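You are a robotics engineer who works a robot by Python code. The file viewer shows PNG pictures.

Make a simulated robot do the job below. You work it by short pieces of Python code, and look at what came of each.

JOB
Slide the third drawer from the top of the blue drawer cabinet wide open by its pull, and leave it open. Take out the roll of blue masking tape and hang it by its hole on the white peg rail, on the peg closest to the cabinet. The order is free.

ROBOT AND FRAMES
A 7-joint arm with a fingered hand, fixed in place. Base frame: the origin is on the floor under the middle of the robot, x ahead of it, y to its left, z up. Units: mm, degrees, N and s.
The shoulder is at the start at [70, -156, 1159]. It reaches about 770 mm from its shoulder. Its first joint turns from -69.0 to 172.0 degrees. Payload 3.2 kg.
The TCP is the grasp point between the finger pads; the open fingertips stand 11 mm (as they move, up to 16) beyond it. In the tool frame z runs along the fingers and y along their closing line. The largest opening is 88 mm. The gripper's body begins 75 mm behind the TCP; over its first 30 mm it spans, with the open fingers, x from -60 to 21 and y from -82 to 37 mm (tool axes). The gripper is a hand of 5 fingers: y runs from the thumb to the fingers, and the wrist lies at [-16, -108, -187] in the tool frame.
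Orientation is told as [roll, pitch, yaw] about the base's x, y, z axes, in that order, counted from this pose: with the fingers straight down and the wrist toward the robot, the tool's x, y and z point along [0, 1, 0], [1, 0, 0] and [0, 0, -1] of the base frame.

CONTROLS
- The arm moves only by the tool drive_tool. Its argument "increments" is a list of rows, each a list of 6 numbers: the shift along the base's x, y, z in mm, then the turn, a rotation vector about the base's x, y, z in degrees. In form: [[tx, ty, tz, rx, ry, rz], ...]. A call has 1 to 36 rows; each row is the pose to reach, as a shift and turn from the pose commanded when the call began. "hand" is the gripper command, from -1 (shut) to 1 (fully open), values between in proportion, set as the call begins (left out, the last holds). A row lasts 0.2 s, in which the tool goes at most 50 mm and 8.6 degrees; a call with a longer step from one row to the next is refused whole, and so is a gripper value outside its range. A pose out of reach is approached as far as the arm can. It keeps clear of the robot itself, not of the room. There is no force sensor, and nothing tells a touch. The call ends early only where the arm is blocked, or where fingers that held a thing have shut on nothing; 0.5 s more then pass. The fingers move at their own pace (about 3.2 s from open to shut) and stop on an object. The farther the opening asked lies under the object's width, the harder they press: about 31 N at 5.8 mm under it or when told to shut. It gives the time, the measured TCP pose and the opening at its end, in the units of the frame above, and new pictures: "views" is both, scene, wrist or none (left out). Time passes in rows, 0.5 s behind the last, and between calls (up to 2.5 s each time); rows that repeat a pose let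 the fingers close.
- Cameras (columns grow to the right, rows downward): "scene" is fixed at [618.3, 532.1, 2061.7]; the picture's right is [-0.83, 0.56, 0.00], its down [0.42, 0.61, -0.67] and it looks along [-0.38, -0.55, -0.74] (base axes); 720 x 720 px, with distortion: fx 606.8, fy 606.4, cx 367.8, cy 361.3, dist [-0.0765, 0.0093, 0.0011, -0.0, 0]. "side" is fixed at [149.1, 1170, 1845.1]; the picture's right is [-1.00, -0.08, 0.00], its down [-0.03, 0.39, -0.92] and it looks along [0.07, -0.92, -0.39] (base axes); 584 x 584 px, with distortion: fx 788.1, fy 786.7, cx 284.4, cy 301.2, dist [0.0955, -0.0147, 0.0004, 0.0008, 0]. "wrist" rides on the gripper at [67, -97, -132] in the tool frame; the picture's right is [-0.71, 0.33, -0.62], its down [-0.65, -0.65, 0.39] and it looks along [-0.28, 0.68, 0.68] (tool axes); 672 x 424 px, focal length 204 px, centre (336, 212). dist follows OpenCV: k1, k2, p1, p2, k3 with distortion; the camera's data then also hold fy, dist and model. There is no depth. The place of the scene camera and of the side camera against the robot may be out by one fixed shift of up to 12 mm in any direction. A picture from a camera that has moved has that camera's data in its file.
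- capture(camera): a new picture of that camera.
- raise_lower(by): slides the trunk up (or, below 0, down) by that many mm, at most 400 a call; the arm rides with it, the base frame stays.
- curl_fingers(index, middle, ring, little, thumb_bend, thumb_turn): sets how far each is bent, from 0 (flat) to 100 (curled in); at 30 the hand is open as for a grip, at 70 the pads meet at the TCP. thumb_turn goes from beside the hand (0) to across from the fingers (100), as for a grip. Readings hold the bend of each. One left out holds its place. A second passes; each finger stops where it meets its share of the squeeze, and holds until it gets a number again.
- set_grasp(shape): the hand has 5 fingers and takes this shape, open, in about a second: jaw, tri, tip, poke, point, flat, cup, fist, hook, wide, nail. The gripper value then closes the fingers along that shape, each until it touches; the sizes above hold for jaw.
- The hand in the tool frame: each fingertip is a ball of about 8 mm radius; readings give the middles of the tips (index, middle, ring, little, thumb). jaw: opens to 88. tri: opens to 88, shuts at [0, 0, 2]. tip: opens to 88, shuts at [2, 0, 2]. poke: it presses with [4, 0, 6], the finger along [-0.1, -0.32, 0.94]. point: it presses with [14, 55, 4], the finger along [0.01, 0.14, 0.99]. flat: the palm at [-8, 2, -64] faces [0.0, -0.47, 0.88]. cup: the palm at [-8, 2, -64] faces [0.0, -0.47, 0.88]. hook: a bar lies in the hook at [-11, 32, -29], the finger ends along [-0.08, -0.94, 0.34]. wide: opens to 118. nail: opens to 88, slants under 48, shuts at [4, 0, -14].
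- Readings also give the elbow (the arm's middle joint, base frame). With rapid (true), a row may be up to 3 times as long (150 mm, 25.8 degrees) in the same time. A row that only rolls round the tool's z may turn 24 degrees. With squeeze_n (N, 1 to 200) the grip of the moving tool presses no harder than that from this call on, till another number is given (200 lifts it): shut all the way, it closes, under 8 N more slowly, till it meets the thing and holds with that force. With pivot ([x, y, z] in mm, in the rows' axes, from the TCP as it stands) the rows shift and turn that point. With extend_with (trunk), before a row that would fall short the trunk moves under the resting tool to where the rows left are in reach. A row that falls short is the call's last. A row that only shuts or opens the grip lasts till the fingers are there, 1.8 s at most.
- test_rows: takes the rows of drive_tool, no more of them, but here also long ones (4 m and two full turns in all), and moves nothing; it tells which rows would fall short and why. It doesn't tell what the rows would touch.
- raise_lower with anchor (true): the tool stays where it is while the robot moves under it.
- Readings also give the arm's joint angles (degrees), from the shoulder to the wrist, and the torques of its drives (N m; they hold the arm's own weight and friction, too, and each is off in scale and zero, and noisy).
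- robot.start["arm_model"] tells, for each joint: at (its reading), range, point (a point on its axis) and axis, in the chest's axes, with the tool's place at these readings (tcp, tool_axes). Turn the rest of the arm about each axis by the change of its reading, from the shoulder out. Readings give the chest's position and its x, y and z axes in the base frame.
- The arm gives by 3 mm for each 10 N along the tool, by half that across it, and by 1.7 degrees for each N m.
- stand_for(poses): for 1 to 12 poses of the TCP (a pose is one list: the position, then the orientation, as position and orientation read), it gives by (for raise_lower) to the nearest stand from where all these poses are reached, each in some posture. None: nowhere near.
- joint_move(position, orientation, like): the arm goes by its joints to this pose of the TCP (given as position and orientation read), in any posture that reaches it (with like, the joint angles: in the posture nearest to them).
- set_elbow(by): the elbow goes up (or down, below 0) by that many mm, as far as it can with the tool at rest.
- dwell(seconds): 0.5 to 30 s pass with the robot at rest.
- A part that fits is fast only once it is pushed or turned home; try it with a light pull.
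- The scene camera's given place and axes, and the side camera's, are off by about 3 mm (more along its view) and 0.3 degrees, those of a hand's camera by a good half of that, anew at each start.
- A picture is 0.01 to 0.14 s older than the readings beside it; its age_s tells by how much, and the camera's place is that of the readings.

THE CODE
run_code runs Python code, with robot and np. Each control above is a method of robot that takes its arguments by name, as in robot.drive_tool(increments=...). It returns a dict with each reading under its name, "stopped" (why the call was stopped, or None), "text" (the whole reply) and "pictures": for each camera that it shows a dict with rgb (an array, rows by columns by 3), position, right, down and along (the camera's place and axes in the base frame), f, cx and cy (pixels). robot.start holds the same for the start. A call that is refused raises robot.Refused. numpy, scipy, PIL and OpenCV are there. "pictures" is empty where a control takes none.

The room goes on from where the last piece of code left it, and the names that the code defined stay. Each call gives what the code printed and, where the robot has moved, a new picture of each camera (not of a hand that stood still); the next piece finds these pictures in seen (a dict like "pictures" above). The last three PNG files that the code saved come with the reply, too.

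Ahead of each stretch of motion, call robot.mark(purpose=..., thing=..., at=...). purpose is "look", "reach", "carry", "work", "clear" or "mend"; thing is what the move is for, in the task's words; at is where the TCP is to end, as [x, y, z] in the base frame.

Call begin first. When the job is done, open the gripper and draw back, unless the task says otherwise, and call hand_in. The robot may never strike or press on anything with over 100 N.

Request:
begin()

```text
The code runs in /workdir/runs/start0.
clock: 0.0
position: [386.9, -35.9, 1468.8]
orientation: [0.0, -0.1, 0.0]
grip_width: 87.7
shape: jaw
bend: [30.0, 30.0, 30.0, 30.0, 30.0, 98.0]
fingertips: [[8.3, 50.2, -1.1], [-9.8, 51.4, 3.4], [-27.5, 50.5, -0.9], [-46.4, 46.9, -20.6], [0.0, -53.1, 2.5]]
joint angles: [162.7, 3.0, 68.7, 27.6, -56.7, -113.0, 24.7]
joint torques: [6.76, 1.98, 1.23, -2.36, -0.27, 0.72, -0.02]
elbow: [154.8, -142.7, 1391.8]
trunk travel left (down, up): [-784.0, 56.0]
chest position: [1.2, -0.0, 1158.1]
chest axes: [[1.0, 0.0, -0.0003], [0.0, 1.0, 0.0007], [0.0003, -0.0007, 1.0]]
at 0 s; pictures: scene, wrist, side
```

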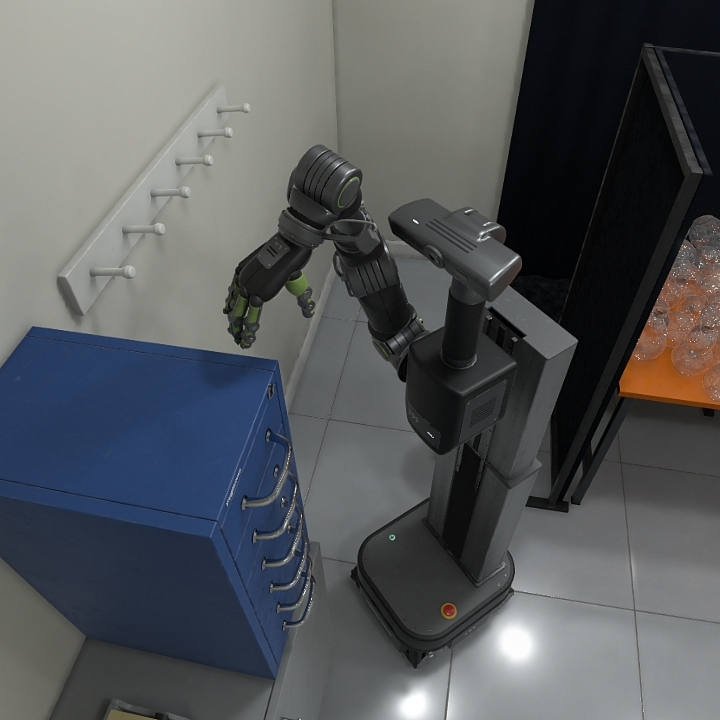

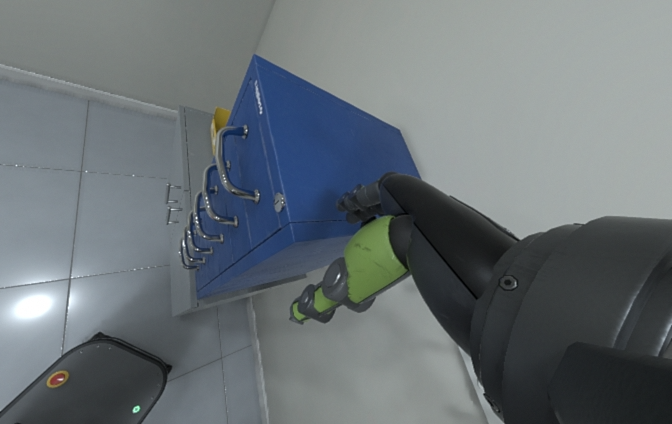

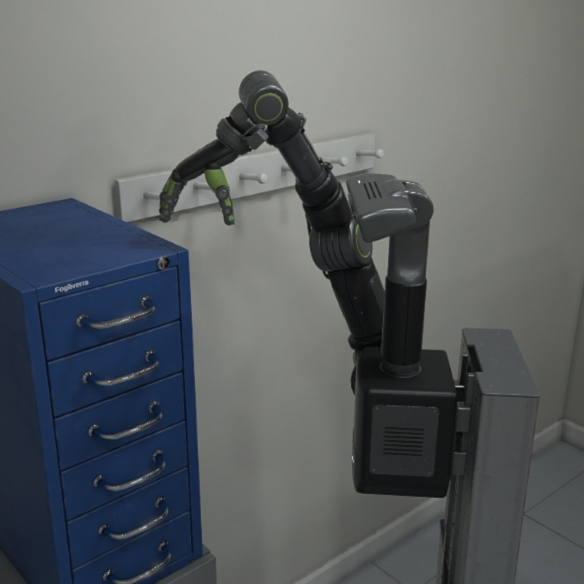

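```python
import json, cv2
from PIL import Image
S=robot.start
print(S.keys())
for k,v in S.items():
    if k not in('pictures','text'): print(k,v)
for c,p in S['pictures'].items():
    print(c,{k:v for k,v in p.items() if k!='rgb'})
def crop(p,box,s,name):
    im=Image.fromarray(p['rgb'] if isinstance(p,dict) else p).crop(box)
    im=im.resize((int(im.width*s),int(im.height*s)),Image.BICUBIC); im.save(name)
P0=S['pictures']
crop(P0['scene'],(180,330,360,690),4,'a.png')
crop(P0['side'],(0,180,240,584),3.5,'b.png')
crop(P0['wrist'],(150,40,430,330),4,'c.png')
```

```text
dict_keys(['stopped', 'text', 'clock', 'position', 'orientation', 'grip_width', 'shape', 'bend', 'fingertips', 'joint angles', 'joint torques', 'elbow', 'trunk travel left (down, up)', 'chest position', 'chest axes', 'pictures', 'arm_model'])
stopped None
clock 0.0
position [386.9, -35.9, 1468.8]
orientation [0.0, -0.1, 0.0]
grip_width 87.7
shape jaw
bend [30.0, 30.0, 30.0, 30.0, 30.0, 98.0]
fingertips [[8.3, 50.2, -1.1], [-9.8, 51.4, 3.4], [-27.5, 50.5, -0.9], [-46.4, 46.9, -20.6], [0.0, -53.1, 2.5]]
joint angles [162.7, 3.0, 68.7, 27.6, -56.7, -113.0, 24.7]
joint torques [6.76, 1.98, 1.23, -2.36, -0.27, 0.72, -0.02]
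elbow [154.8, -142.7, 1391.8]
trunk travel left (down, up) [-784.0, 56.0]
chest position [1.2, -0.0, 1158.1]
chest axes [[1.0, 0.0, -0.0003], [0.0, 1.0, 0.0007], [0.0003, -0.0007, 1.0]]
arm_model {'at': [162.67, 3.05, 68.75, 27.63, -56.71, -113.05, 24.67], 'range': [[-66.0, 170.0], [-23.0, 147.0], [-147.0, 147.0], [2.0, 144.0], [-164.0, 164.0], [-115.0, 115.0], [-172.0, 172.0]], 'point': [[69.7, -89.3, 0.3], [69.7, -155.0, 0.4], [91.8, -158.9, 71.4], [153.7, -141.8, 235.6], [190.3, -128.4, 328.5], [278.9, -49.2, 496.4], [312.0, -49.3, 452.6]], 'axis': [[0.0, -1.0, 0.0007], [0.9547, -0.0002, -0.2977], [0.2973, -0.0525, 0.9534], [-0.884, 0.3621, 0.2956], [0.4307, 0.385, 0.8163], [0.3333, -0.9083, 0.2526], [0.6032, -0.0005, -0.7976]], 'slides': [False, False, False, False, False, False, False], 'tcp': [386.9, -33.2, 309.8], 'tool_axes': [[-0.0004, 1.0, -0.0009], [1.0, 0.0004, 0.0017], [0.0017, -0.0009, -1.0]]}
scene {'position': array([ 618.3,  532.1, 2061.7]), 'right': array([-0.8263,  0.5632,  0.    ]), 'down': array([ 0.419 ,  0.6147, -0.6683]), 'along': array([-0.3764, -0.5522, -0.7439]), 'f': 606.8, 'cx': 367.8, 'cy': 361.3, 'fy': 606.4, 'dist': array([-0.0765,  0.0093,  0.0011, -0.    ,  0.    ]), 'model': 'radial', 'age_s': 0.102}
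wrist {'position': array([ 291.4,   30.1, 1599.7]), 'right': array([ 0.3316, -0.7083,  0.6232]), 'down': array([-0.653 , -0.6492, -0.3902]), 'along': array([ 0.6809, -0.2776, -0.6778]), 'f': 203.6, 'cx': 336.0, 'cy': 212.0, 'age_s': 0.04}
side {'position': array([ 149.1, 1170. , 1845.1]), 'right': array([-0.997 , -0.0776,  0.    ]), 'down': array([-0.0305,  0.3922, -0.9194]), 'along': array([ 0.0714, -0.9166, -0.3934]), 'f': 788.1, 'cx': 284.4, 'cy': 301.2, 'fy': 786.7, 'dist': array([ 0.0955, -0.0147,  0.0004,  0.0008,  0.    ]), 'model': 'radial', 'age_s': 0.072}
at 0 s; pictures: a.png, b.png, c.png
```

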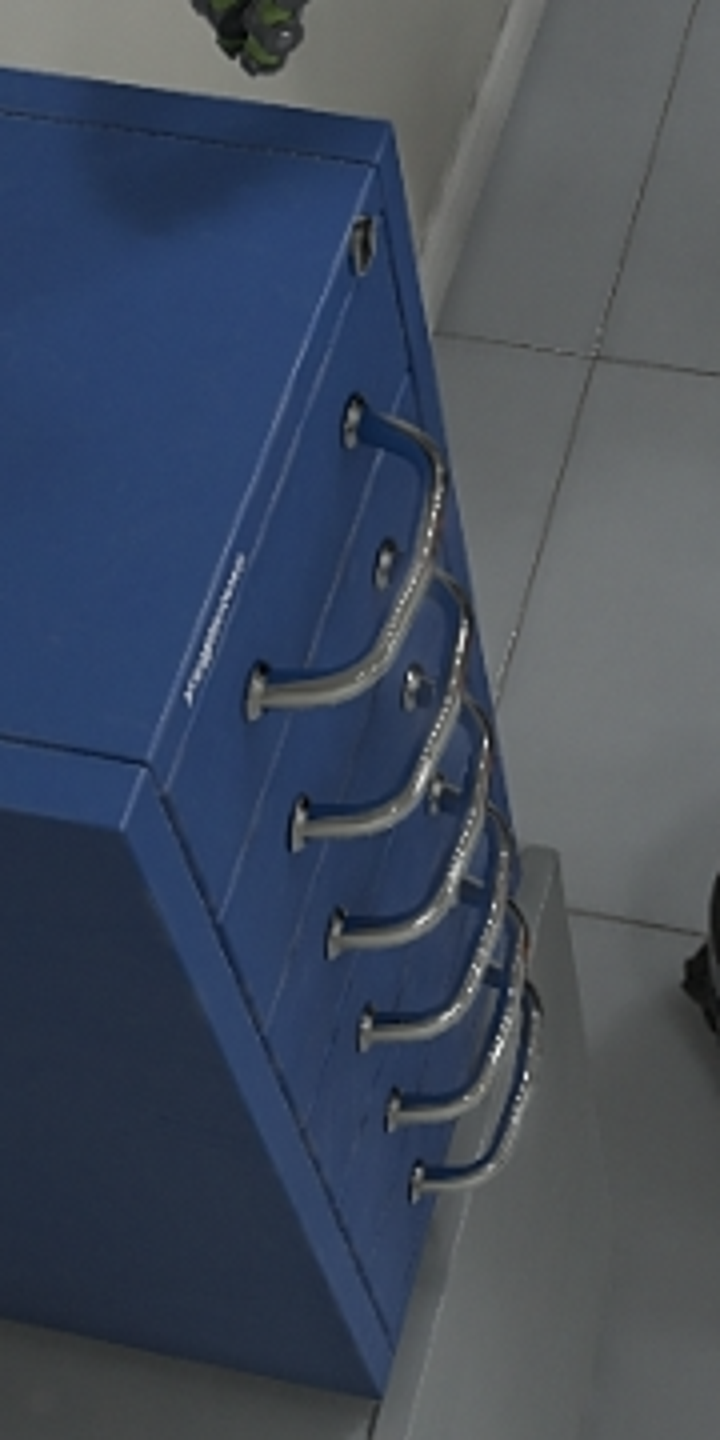

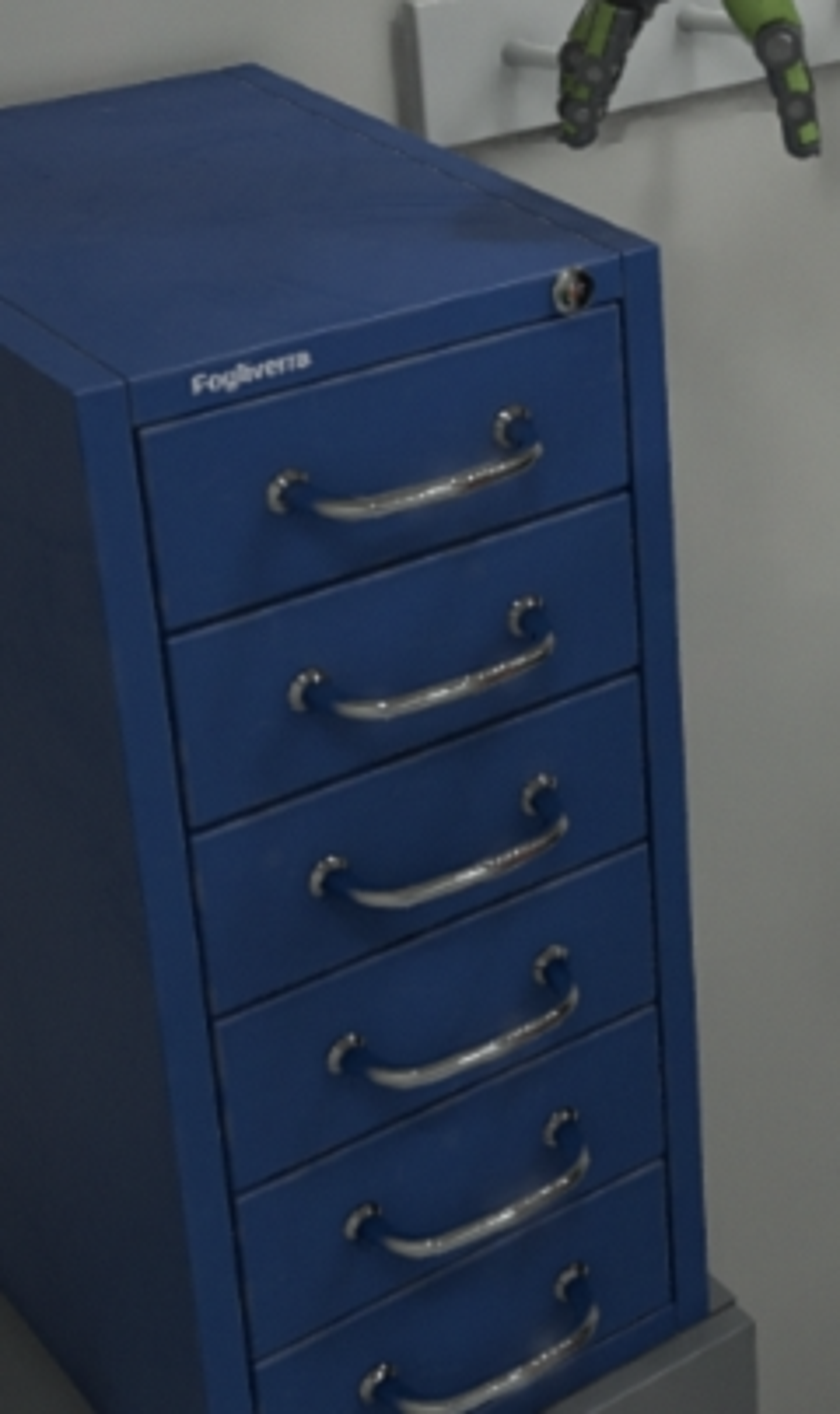

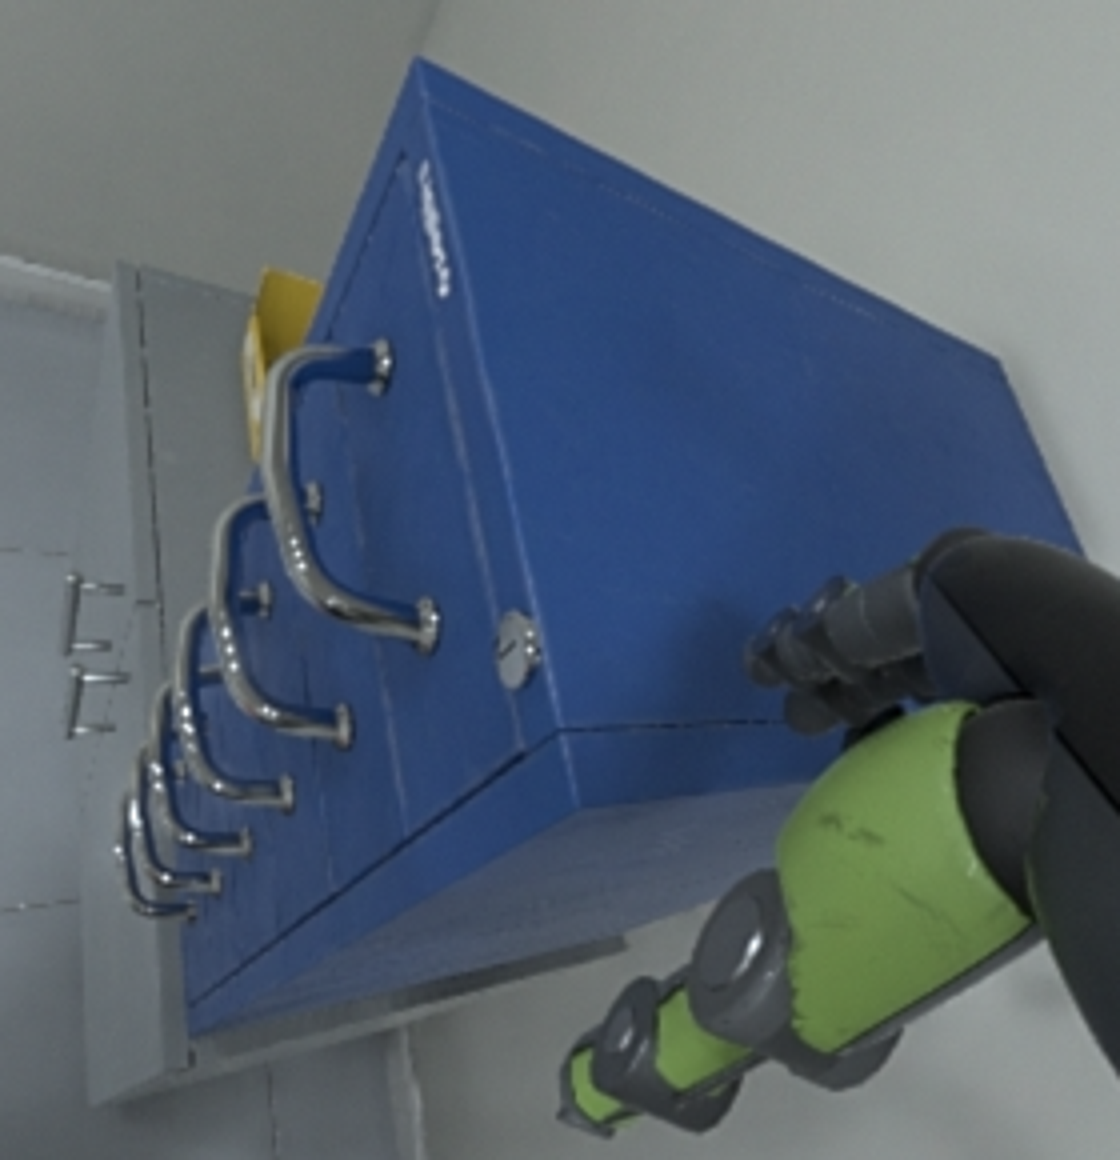

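```python
from scipy.spatial.transform import Rotation as Rot
from scipy.optimize import least_squares
np.set_printoptions(precision=1,suppress=True,linewidth=160)
def camR(p): return np.array([p['right'],p['down'],p['along']],float)
def Kd(p):
    K=np.array([[p['f'],0,p['cx']],[0,p.get('fy',p['f']),p['cy']],[0,0,1.]])
    return K,np.array(p.get('dist',np.zeros(5)),float)
def proj(p,X,off=np.zeros(3)):
    X=np.atleast_2d(X).astype(float); K,d=Kd(p)
    Xc=(X-np.array(p['position'])-off)@camR(p).T
    uv,_=cv2.projectPoints(Xc.reshape(-1,1,3),np.zeros(3),np.zeros(3),K,d)
    return uv.reshape(-1,2)
def ray(p,uv):
    K,d=Kd(p)
    n=cv2.undistortPoints(np.array(uv,float).reshape(1,1,2),K,d).ravel()
    v=camR(p).T@np.array([n[0],n[1],1]); return v/np.linalg.norm(v)
def tri(obs):
    A=np.zeros((3,3));b=np.zeros(3)
    for p,uv in obs:
        d=ray(p,uv);M=np.eye(3)-np.outer(d,d);A+=M;b+=M@np.array(p['position'])
    X=np.linalg.solve(A,b)
    return X,[proj(p,X)[0]-np.array(uv) for p,uv in obs]
def un(box,s,xy): return (box[0]+(xy[0]+.5)/s-.5, box[1]+(xy[1]+.5)/s-.5)
A=lambda *xy:(P0['scene'],un((180,330),4,xy))
B=lambda *xy:(P0['side'],un((0,180),3.5,xy))
C=lambda *xy:(P0['wrist'],un((150,40),4,xy))
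F={'topR':[A(390,121),B(659,245),C(581,808)],
'topL':[A(122,828),B(78,392),C(417,57)],
'topRin':[A(377,165),B(622,254),C(559,731)],
'topLin':[A(148,765),B(128,380),C(426,95)],
'lock':[A(364,245),B(573,291),C(514,651)],
'h1L':[A(257,692),B(287,492),C(382,365)],
'h1R':[A(353,421),B(513,427),C(428,626)],
'h2L':[A(299,824),B(308,691),C(313,499)],
'h2R':[A(385,565),B(526,617),C(344,725)],
'h3L':[A(335,934),B(328,877),C(264,599)],
'h3R':[A(412,687),B(540,795),C(287,793)],
'h4L':[A(366,1029),B(347,1054)],
'h4R':[A(436,793),B(552,966),C(246,842)],
'h5L':[A(393,1110),B(363,1224)],
'h6L':[A(416,1182),B(377,1383)],
'backR':[(P0['scene'],(33,326)),B(252,63)],
}
X={}
for k,o in F.items():
    X[k],r=tri(o); print(k,X[k],np.array(r).ravel(), '| two:',tri(o[:2])[0])
crop(P0['scene'],(40,70,280,330),4.5,'a.png')
crop(P0['side'],(100,110,400,240),4.5,'b.png')
crop(P0['scene'],(200,200,340,360),7,'c.png')
```

```text
topR [ 398.8  -18.  1420.9] [ 0.5  0.1 -0.7 -0.1  0.2  0.6] | two: [ 398.5  -20.  1419.7]
topL [ 593.2  176.7 1420.8] [-0.1 -0.   0.1  0.3  0.1 -0.2] | two: [ 593.2  177.2 1421.4]
topRin [ 412.5   -1.9 1421.5] [ 0.6 -0.  -0.6  0.   0.4  0.4] | two: [ 412.5   -3.5 1420.7]
topLin [ 578.6  162.9 1421.2] [-0.2 -0.1 -0.1  0.  -0.3 -0. ] | two: [ 578.4  163.2 1421.3]
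lock [ 430.7   19.4 1411. ] [ 0.5  0.1 -0.4 -0.1  0.3  0.3] | two: [ 430.7   18.1 1410.3]
h1L [ 533.8  121.1 1354.5] [-0.2  0.4  0.1 -0.3 -0.2  0.1] | two: [ 533.7  120.9 1354.2]
h1R [ 456.4   43.5 1354.3] [ 0.1  0.2 -0.5 -0.4 -0.4  0.6] | two: [ 456.1   42.3 1353.1]
h2L [ 534.   122.4 1259.8] [ 0.   0.8 -0.1 -0.7 -0.2  0.5] | two: [ 533.8  120.9 1258. ]
h2R [ 456.5   44.5 1258.9] [ 0.1  0.5 -0.4 -0.6 -0.3  0.6] | two: [ 456.1   42.9 1257.3]
h3L [ 533.4  122.2 1164. ] [ 0.2  0.8  0.2 -0.5  0.2  0.2] | two: [ 533.6  120.9 1162.6]
h3R [ 456.2   45.1 1164.1] [ 0.2  0.6 -0.6 -0.6 -0.2  0.7] | two: [ 455.7   42.7 1161.7]
h4L [ 533.3  120.9 1066.7] [-0.2  0.4  0.3 -0.2] | two: [ 533.3  120.9 1066.7]
h4R [ 456.2   45.8 1068.6] [ 0.2  0.9 -0.7 -0.8 -0.2  0.8] | two: [ 455.5   42.8 1065.3]
h5L [533.3 120.8 970. ] [-0.3  0.7  0.6 -0.4] | two: [533.3 120.8 970. ]
h6L [533.7 121.8 875.7] [-0.3  0.7  0.7 -0.4] | two: [533.7 121.8 875.7]
backR [ 677.6 -291.  1423.4] [ 0.1 -0.1 -0.1  0.1] | two: [ 677.6 -291.  1423.4]
at 0 s; pictures: a.png, b.png, c.png
```

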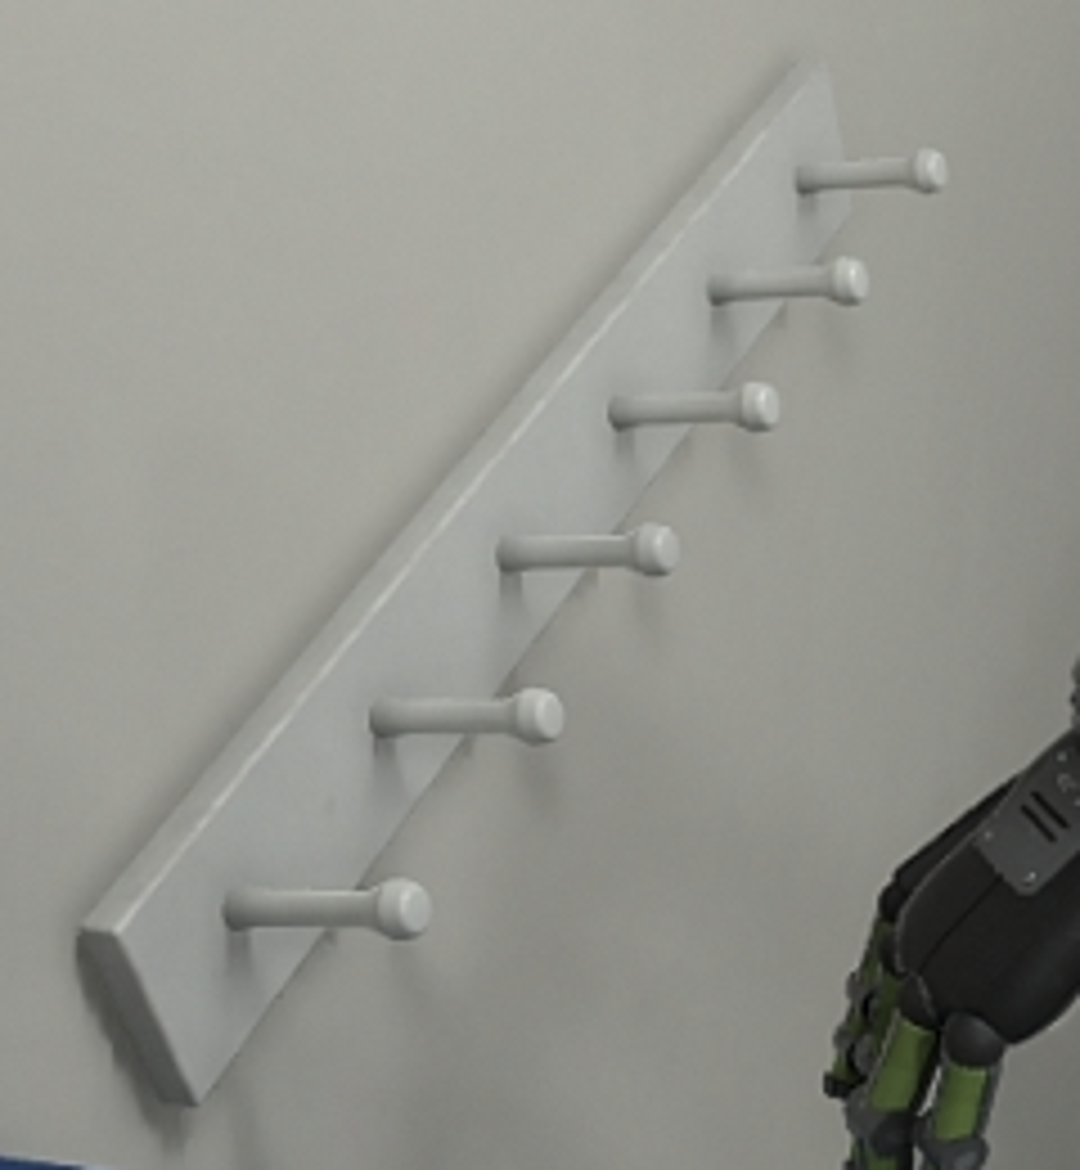

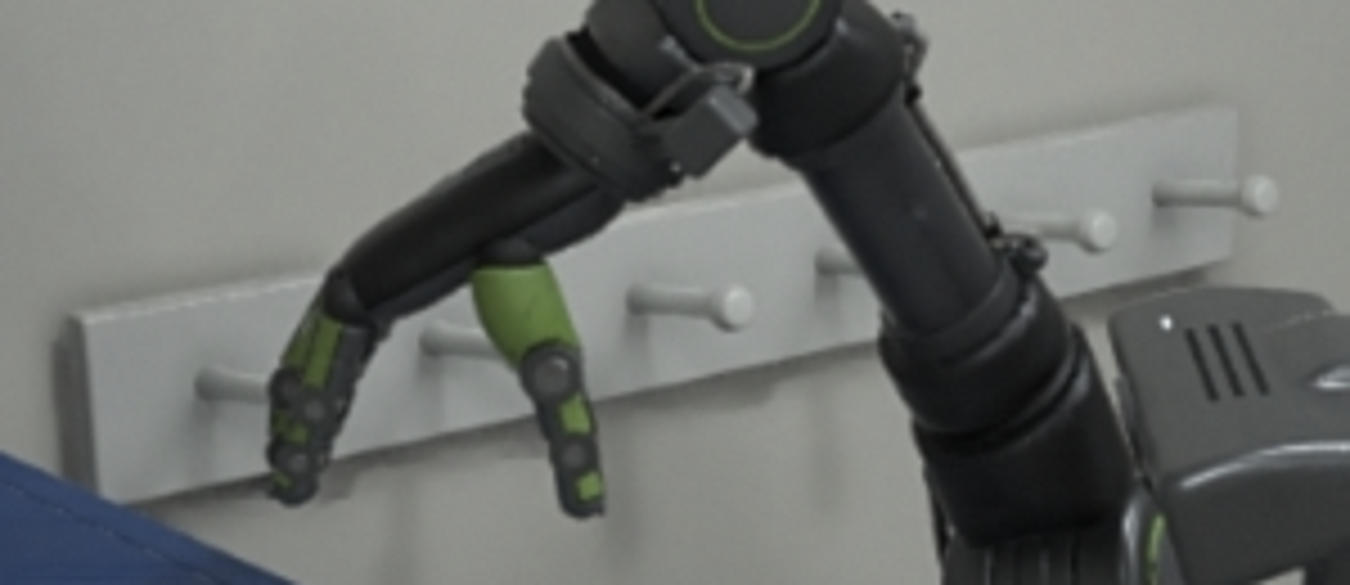

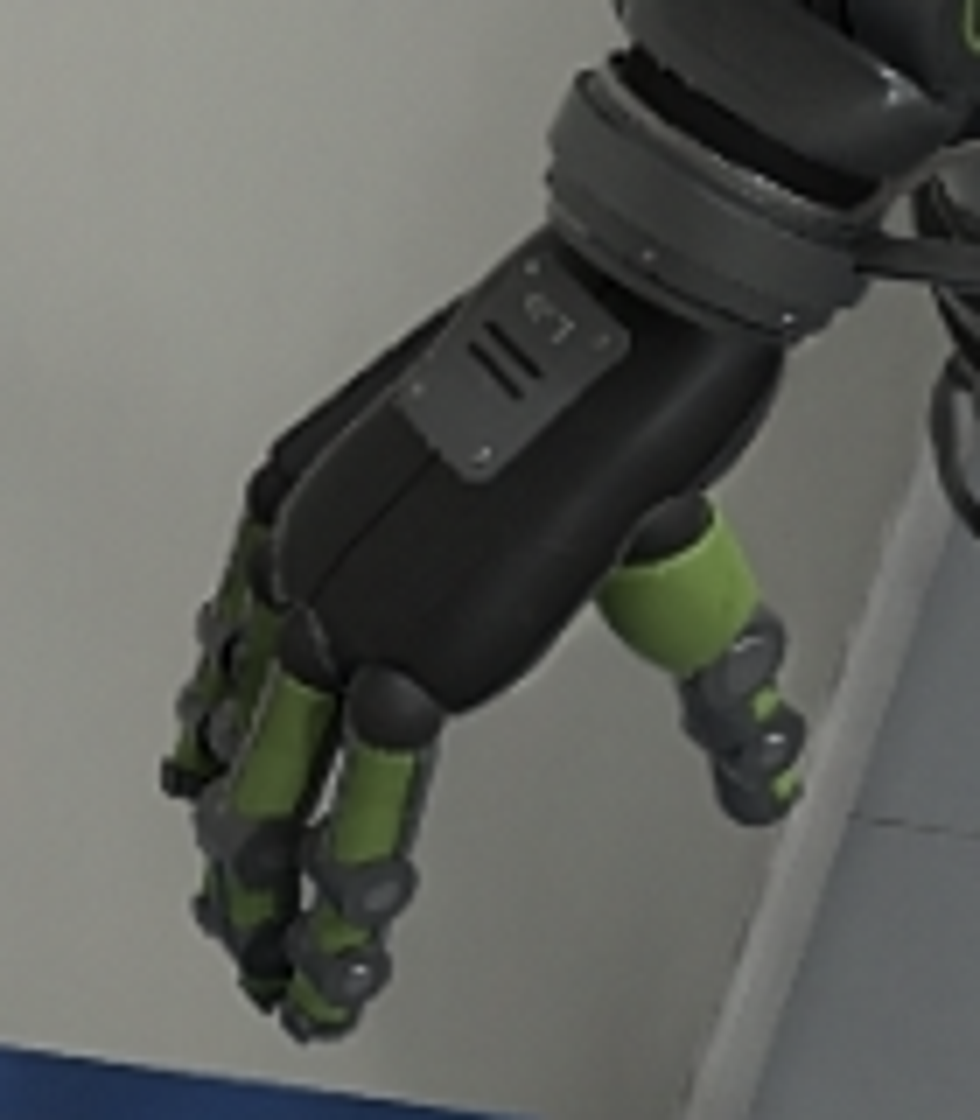

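```python
R0=np.array([[0,1,0],[1,0,0],[0,0,-1.]]).T
def Rof(o): return Rot.from_euler('xyz',o,degrees=True).as_matrix()@R0
def oOf(R): return Rot.from_matrix(R@R0.T).as_euler('xyz',degrees=True)
def tips(r): return np.array(r['position'])+np.array(r['fingertips'])@Rof(r['orientation']).T
from PIL import ImageDraw
def over(p,box,s,name,pts=(),rad=None,lines=(),off=np.zeros(3),gamma=1):
    a=p['rgb']
    if gamma!=1: a=(255*(a/255.)**gamma).astype(np.uint8)
    im=Image.fromarray(a).crop(box); im=im.resize((int(im.width*s),int(im.height*s)),Image.BICUBIC)
    d=ImageDraw.Draw(im)
    f=lambda X:(proj(p,X,off)-np.array(box[:2])+.5)*s-.5
    for Xp in pts:
        u=f(Xp)[0]; z=(np.array(Xp)-p['position'])@p['along']
        r=3 if rad is None else rad*p['f']/z*s
        d.ellipse([u[0]-r,u[1]-r,u[0]+r,u[1]+r],outline=(255,0,0))
    for L in lines:
        d.line([tuple(q) for q in f(np.array(L))],fill=(255,255,0))
    im.save(name)
T=tips(S);print(T)
over(P0['scene'],(200,260,340,360),7,'a.png',T,8,gamma=.7)
over(P0['side'],(140,160,260,240),8,'b.png',T,8,gamma=.7)
over(P0['wrist'],(270,160,430,340),6,'c.png',T,8,gamma=.7)
A=lambda *xy:(P0['scene'],un((40,70),4.5,xy))
B=lambda *xy:(P0['side'],un((100,110),4.5,xy))
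G={'railTL':[A(117,932),B(82,320)],'railTR':[A(822,62),B(1237,108)],'railBR':[A(852,212),B(1233,258)],
'p1b':[A(234,908),B(205,383)],'p2b':[A(380,718),B(432,339)],'p3b':[A(507,553),B(637,298)],'p4b':[A(617,411),B(826,262)],'p6b':[A(804,178),B(1162,193)],
'p3t':[A(664,549),B(738,307)],'p5t':[A(854,280),B(1101,231)],'p6t':[A(934,170),B(1264,195)]}
for k,o in G.items():
    X[k],r=tri(o); print(k,X[k],np.array(r).ravel())
```

```text
[[ 437.1  -27.6 1470. ]
 [ 438.3  -45.7 1465.5]
 [ 437.4  -63.4 1469.8]
 [ 433.8  -82.3 1489.5]
 [ 333.8  -35.9 1466.2]]
railTL [ 602.6 -352.9 1442.7] [ 0.2 -0.3 -0.3  0.2]
railTR [  78.  -892.3 1437. ] [ 0.4 -1.  -0.6  0.8]
railBR [  76.2 -889.3 1350.9] [ 0.4 -0.9 -0.6  0.8]
p1b [ 560.1 -395.5 1403.7] [ 0.  -0.  -0.1  0. ]
p2b [ 471.8 -485.5 1402.4] [ 0.2 -0.4 -0.3  0.2]
p3b [ 383.7 -574.5 1402.1] [ 0.1 -0.3 -0.2  0.2]
p4b [ 295.6 -666.2 1400. ] [ 0.1 -0.3 -0.2  0.2]
p6b [ 118.9 -841.6 1399.9] [ 0.2 -0.5 -0.3  0.4]
p3t [ 327.9 -522.8 1411. ] [ 0.3 -0.8 -0.5  0.6]
p5t [ 152.7 -702.1 1409.6] [ 0.3 -0.7 -0.5  0.6]
p6t [  64.5 -790.5 1409.8] [ 0.4 -0.9 -0.6  0.8]
at 0 s; pictures: a.png, b.png, c.png
```

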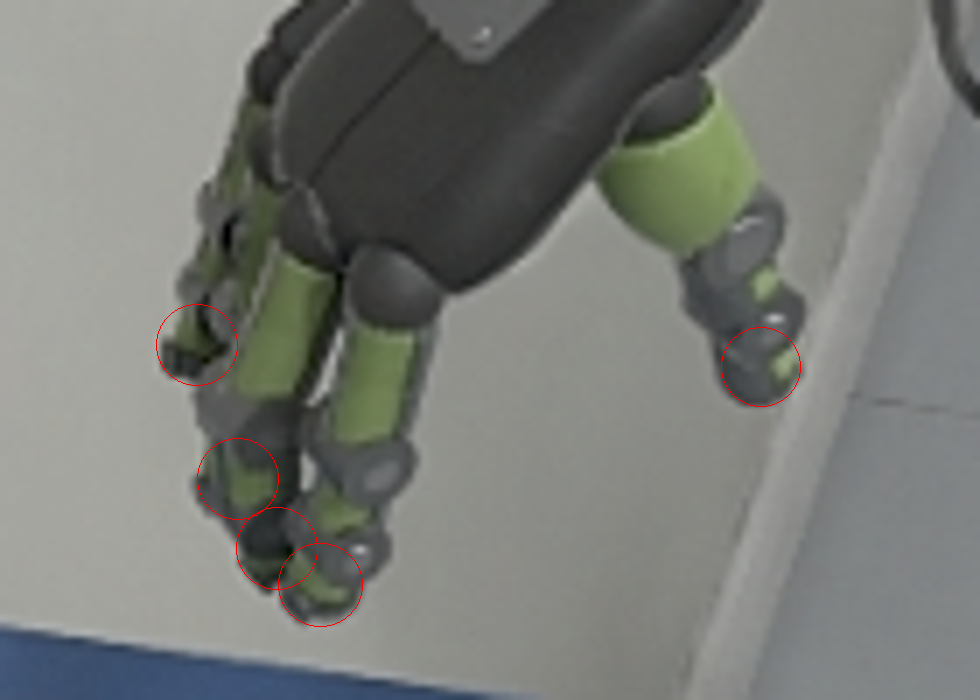

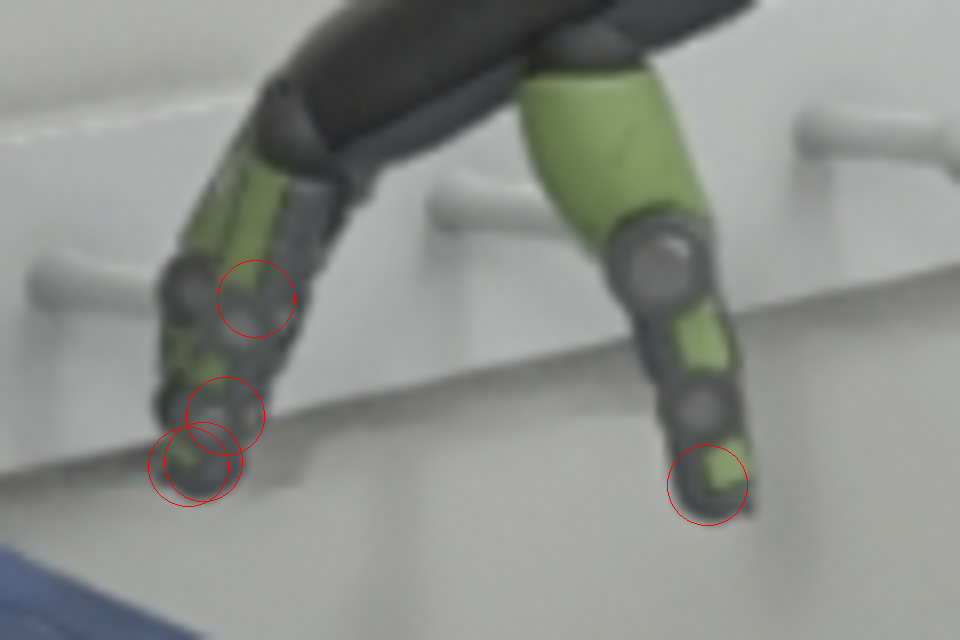

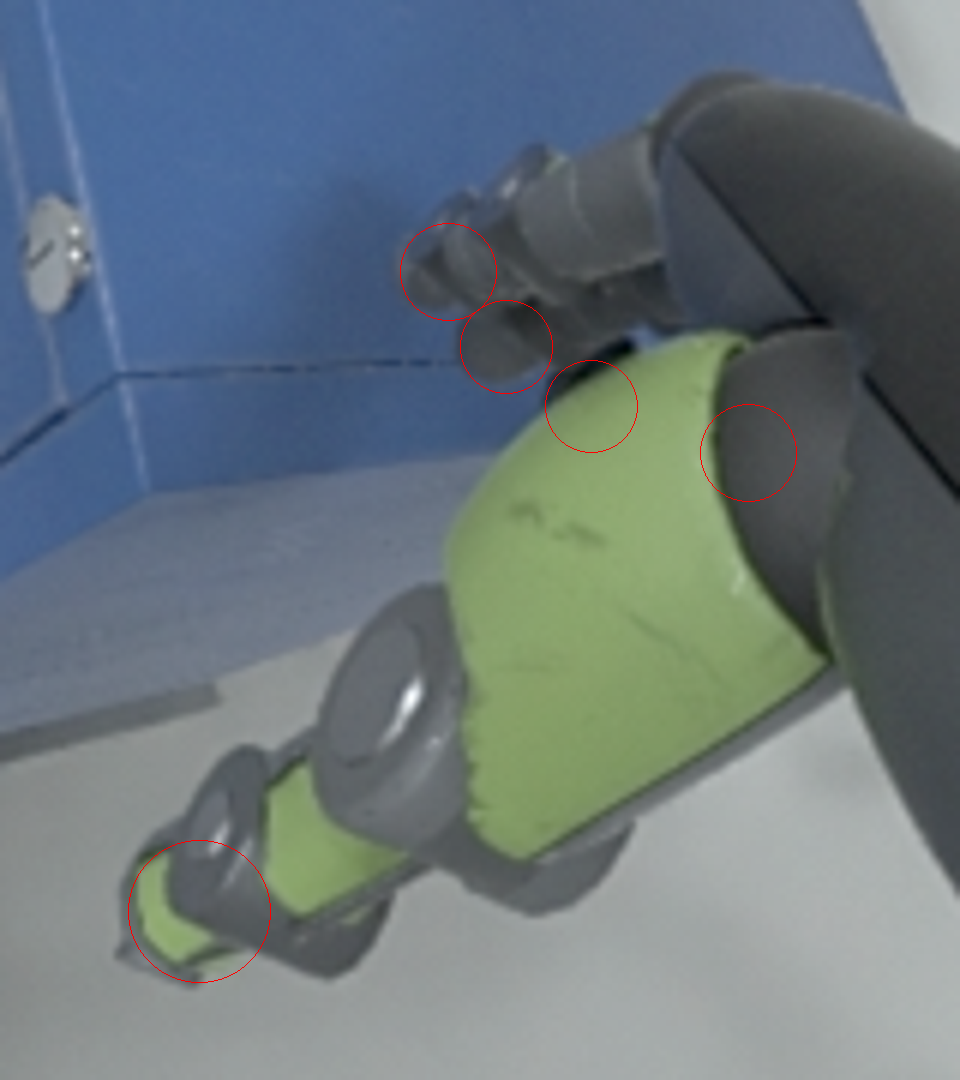

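```python
ang=np.radians(45.3)
U=np.array([np.cos(ang),np.sin(ang),0]);N=np.array([-np.sin(ang),np.cos(ang),0]);Z=np.array([0,0,1.])
O=(X['topR']+X['topL'])/2;O[2]=0
CM=np.array([U,N,Z])
toC=lambda P:(np.array(P)-O)@CM.T
frC=lambda c:O+np.array(c,float)@CM
for k in X: print(k,toC(X[k]))
def onz(p,uv,z):
    d=ray(p,uv);return p['position']+d*(z-p['position'][2])/d[2]
def ortho(p,z,ur,nr,s=4,gamma=.7,grid=20):
    us=np.arange(ur[0],ur[1],1/s);ns=np.arange(nr[0],nr[1],1/s)
    UU,NN=np.meshgrid(us,ns);Pw=frC(np.stack([UU.ravel(),NN.ravel(),np.full(UU.size,z)],1))
    uv=proj(p,Pw).reshape(len(ns),len(us),2).astype(np.float32)
    im=cv2.remap(p['rgb'],uv[...,0],uv[...,1],cv2.INTER_CUBIC)
    im=Image.fromarray((255*(im/255.)**gamma).astype(np.uint8));d=ImageDraw.Draw(im)
    for u in range(int(np.ceil(ur[0]/grid))*grid,int(ur[1]),grid):
        d.text(((u-ur[0])*s,0),str(u),fill=(255,255,0))
        for n in range(int(np.ceil(nr[0]/grid))*grid,int(nr[1]),grid):
            x,y=(u-ur[0])*s,(n-nr[0])*s; d.ellipse([x-1,y-1,x+1,y+1],fill=(255,255,0)); d.text((0,y),str(n),fill=(255,255,0))
    return np.array(im)
Image.fromarray(np.vstack([ortho(P0[c],1354,(-90,90),(-10,65),5,grid=10) for c in('scene','wrist','side')])).save('a.png')
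Image.fromarray(np.vstack([ortho(P0[c],1163,(-90,90),(-10,65),5,grid=10) for c in('scene','wrist','side')])).save('b.png')
over(P0['scene'],(270,130,590,480),3.5,'c.png',gamma=.6)
```

```text
topR [-137.6    0.6 1420.9]
topL [ 137.6   -0.6 1420.8]
topRin [-116.5    2.1 1421.5]
topLin [ 117.5    0.1 1421.2]
lock [ -88.6    4.2 1411. ]
h1L [  56.3    2.5 1354.5]
h1R [ -53.4    2.9 1354.3]
h2L [  57.3    3.3 1259.8]
h2R [ -52.5    3.5 1258.9]
h3L [  56.8    3.5 1164. ]
h3R [ -52.3    4.2 1164.1]
h4L [  55.8    2.7 1066.7]
h4R [ -51.9    4.7 1068.6]
h5L [ 55.7   2.6 970. ]
h6L [ 56.6   3.  875.7]
backR [-135.5 -389.6 1423.4]
railTL [-232.2 -379.8 1442.7]
railTR [-984.7 -386.3 1437. ]
railBR [-983.8 -383.  1350.9]
p1b [-292.4 -379.7 1403.7]
p2b [-418.5 -380.1 1402.4]
p3b [-543.7 -380.1 1402.1]
p4b [-670.9 -381.9 1400. ]
p6b [-919.9 -379.7 1399.9]
p3t [-546.3 -304.1 1411. ]
p5t [-796.9 -305.7 1409.6]
p6t [-921.9 -305.2 1409.8]
at 0 s; pictures: a.png, b.png, c.png
```

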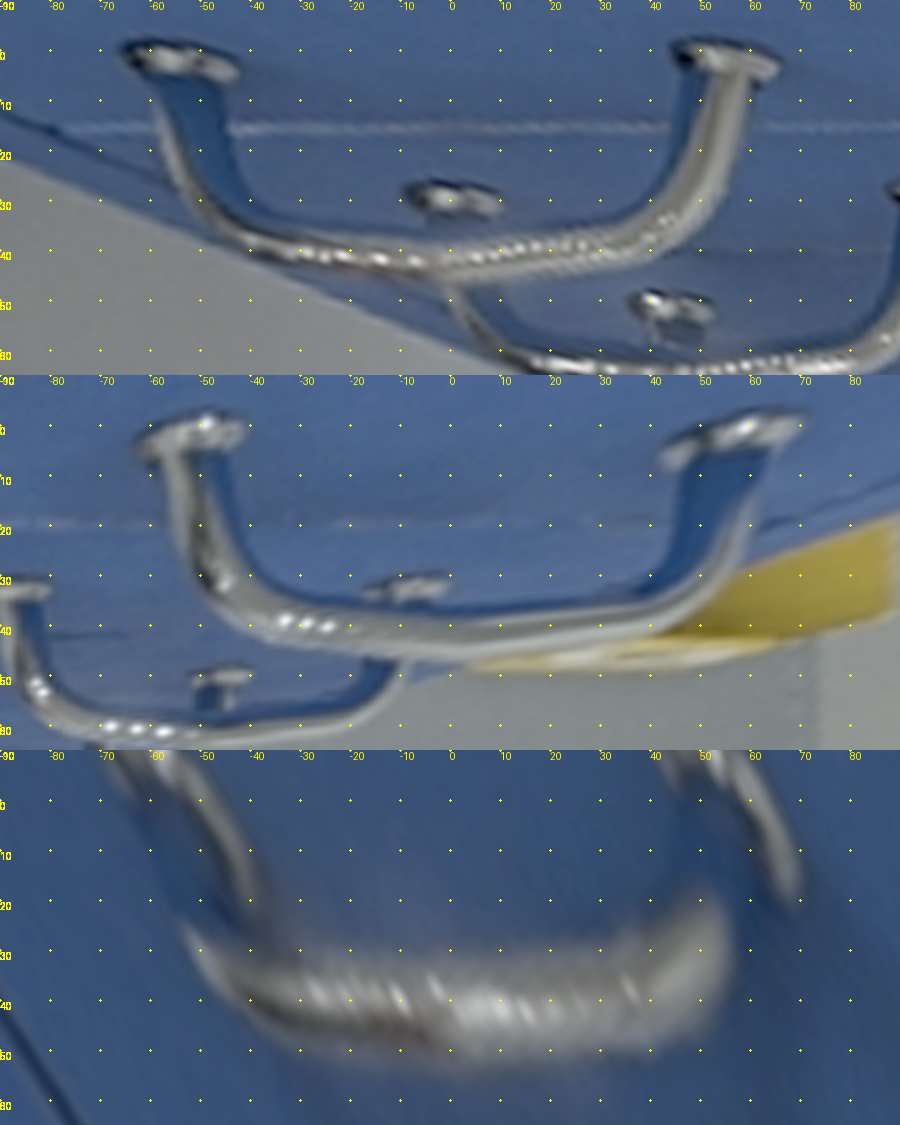

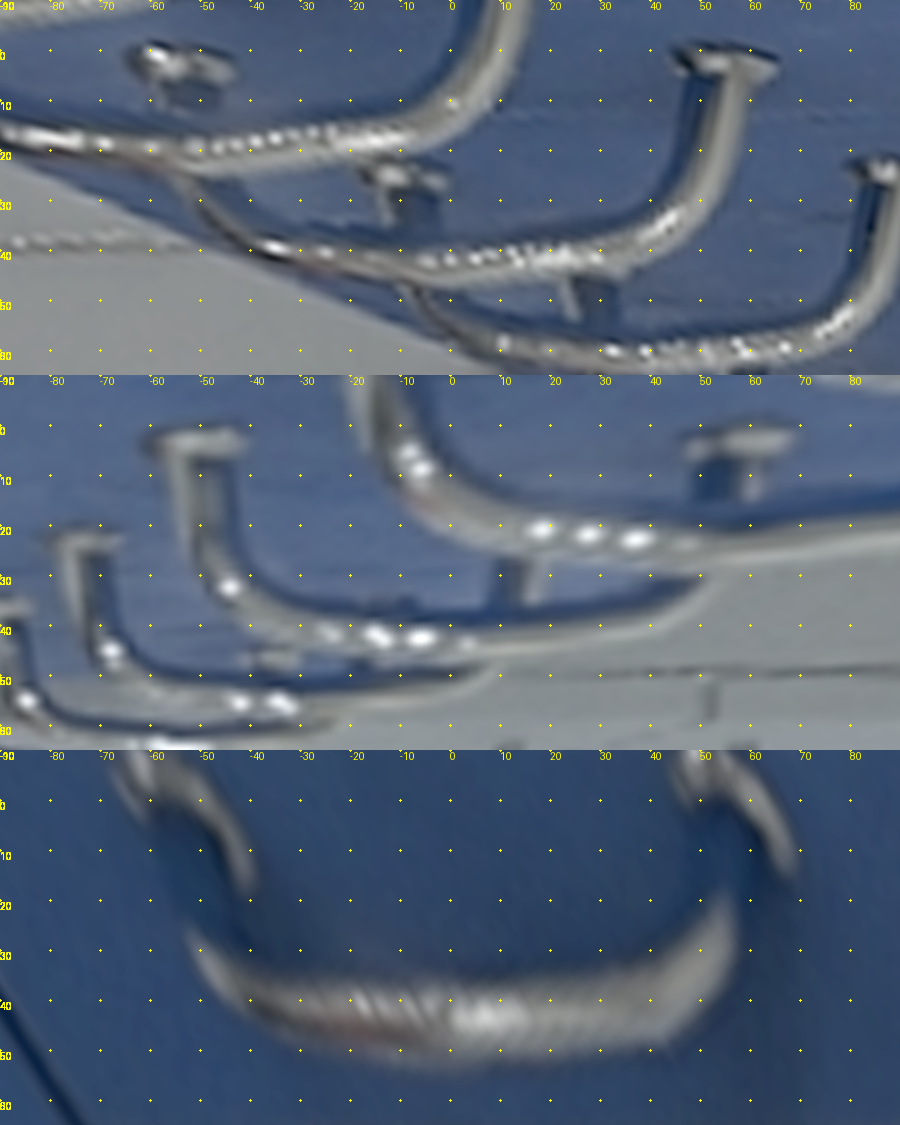

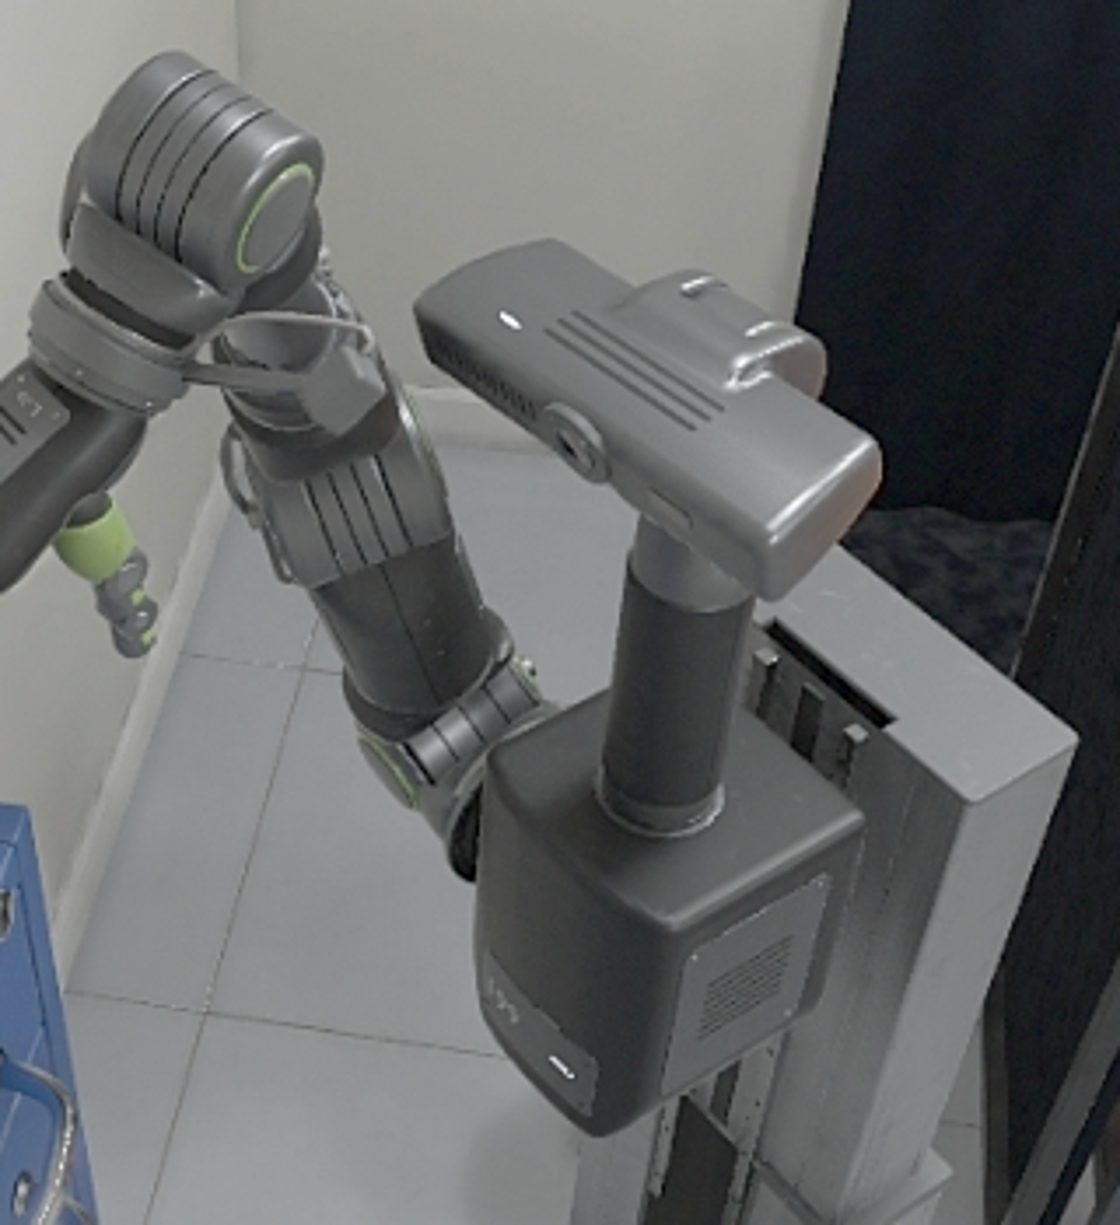

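```python
A=lambda *xy:(P0['scene'],un((270,130),3.5,xy))
sd=lambda *uv:(P0['side'],uv)
for k,o in {'chestFL':[A(665,925),sd(364,390)],'chestBL':[A(862,818),sd(456,396)],'chestFLb':[A(600,1135),sd(358,492)],'headFL':[A(768,538),sd(360,218)],'headBL':[A(878,450),sd(415,210)],'colFL':[A(973,803),sd(481,393)]}.items():
    print(k,*tri(o))
AM=S['arm_model'];q0=np.array(AM['at']);PT=np.array(AM['point']);AX=np.array(AM['axis']);AX/=np.linalg.norm(AX,axis=1)[:,None]
RG=np.array(AM['range']);TCP0=np.array(AM['tcp']);TR0=np.array(AM['tool_axes']).T
def rod(a,t):
    K=np.array([[0,-a[2],a[1]],[a[2],0,-a[0]],[-a[1],a[0],0]]);return np.eye(3)+np.sin(t)*K+(1-np.cos(t))*K@K
def fk(q,cz=1158.1):
    R=np.eye(3);t=np.array([1.2,0,cz]);pts=[]
    for i in range(7):
        pts.append(R@PT[i]+t)
        Ri=rod(AX[i],np.radians(q[i]-q0[i]))
        t=t+R@(PT[i]-Ri@PT[i]);R=R@Ri
    return R@TCP0+t,R@TR0,np.array(pts)
p,R,pts=fk(np.zeros(7),0);print(p,'\n',R.round(2).tolist(),'\n',pts)
print((pts-p)@R)
```

```text
chestFL [ 106.8   68.4 1225.1] [array([-0.5,  1.2]), array([ 1., -1.])]
chestBL [ -35.1   66.1 1218. ] [array([ 0. , -0.1]), array([-0.1,  0.1])]
chestFLb [ 110.    51.1 1016.3] [array([-0.2,  0.5]), array([ 0.4, -0.4])]
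headFL [ 125.8  103.8 1518.2] [array([-0.1,  0.3]), array([ 0.2, -0.2])]
headBL [  51.7   89.7 1524. ] [array([ 1.1, -2.1]), array([-1.6,  1.9])]
colFL [ -64.4  109.5 1250.3] [array([-0.2,  0.3]), array([ 0.3, -0.3])]
[  44.6 -139.4 -764.7] 
 [[0.0, 0.8, -0.6], [1.0, -0.0, -0.0], [-0.0, -0.6, -0.8]] 
 [[  70.9  -89.3    0.3]
 [  70.9 -155.     0.3]
 [  71.  -155.   -74.2]
 [  42.8 -155.1 -248.2]
 [  70.9 -155.2 -345. ]
 [  71.  -155.4 -550.7]
 [  70.9 -155.5 -605.6]]
[[  49.6 -439.2 -626.9]
 [ -16.1 -439.1 -626.9]
 [ -16.1 -394.3 -567.4]
 [ -16.1 -312.1 -411.5]
 [ -16.1 -231.4 -351.1]
 [ -16.1 -107.7 -186.8]
 [ -16.2  -74.7 -142.9]]
at 0 s; pictures: none, as the robot has not moved
```

```python
def orthoP(p,Pc,e1,e2,r1,r2,s=4,gamma=.6,grid=20):
    us=np.arange(r1[0],r1[1],1/s);ns=np.arange(r2[0],r2[1],1/s)
    UU,NN=np.meshgrid(us,ns);Pw=np.array(Pc)+UU.reshape(-1,1)*e1+NN.reshape(-1,1)*e2
    uv=proj(p,Pw).reshape(len(ns),len(us),2).astype(np.float32)
    im=cv2.remap(p['rgb'],uv[...,0],uv[...,1],cv2.INTER_CUBIC)
    im=Image.fromarray((255*(im/255.)**gamma).astype(np.uint8));d=ImageDraw.Draw(im)
    for u in range(int(np.ceil(r1[0]/grid))*grid,int(r1[1]),grid):
        d.text(((u-r1[0])*s,0),str(u),fill=(255,0,0))
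        for n in range(int(np.ceil(r2[0]/grid))*grid,int(r2[1]),grid):
            x,y=(u-r1[0])*s,(n-r2[0])*s; d.ellipse([x-1.5,y-1.5,x+1.5,y+1.5],fill=(255,255,0)); d.text((0,y),str(n),fill=(255,0,0))
    return np.array(im)
Rs=Rof(S['orientation']);Ps=np.array(S['position'])
Image.fromarray(orthoP(P0['side'],Ps+Rs[:,0]*8,Rs[:,1],Rs[:,2],(-180,80),(-240,20),4)).save('a.png')
over(P0['side'],(200,60,460,420),3.2,'b.png',fk(q0)[2],gamma=.6)
```

```text
at 0 s; pictures: a.png, b.png
```

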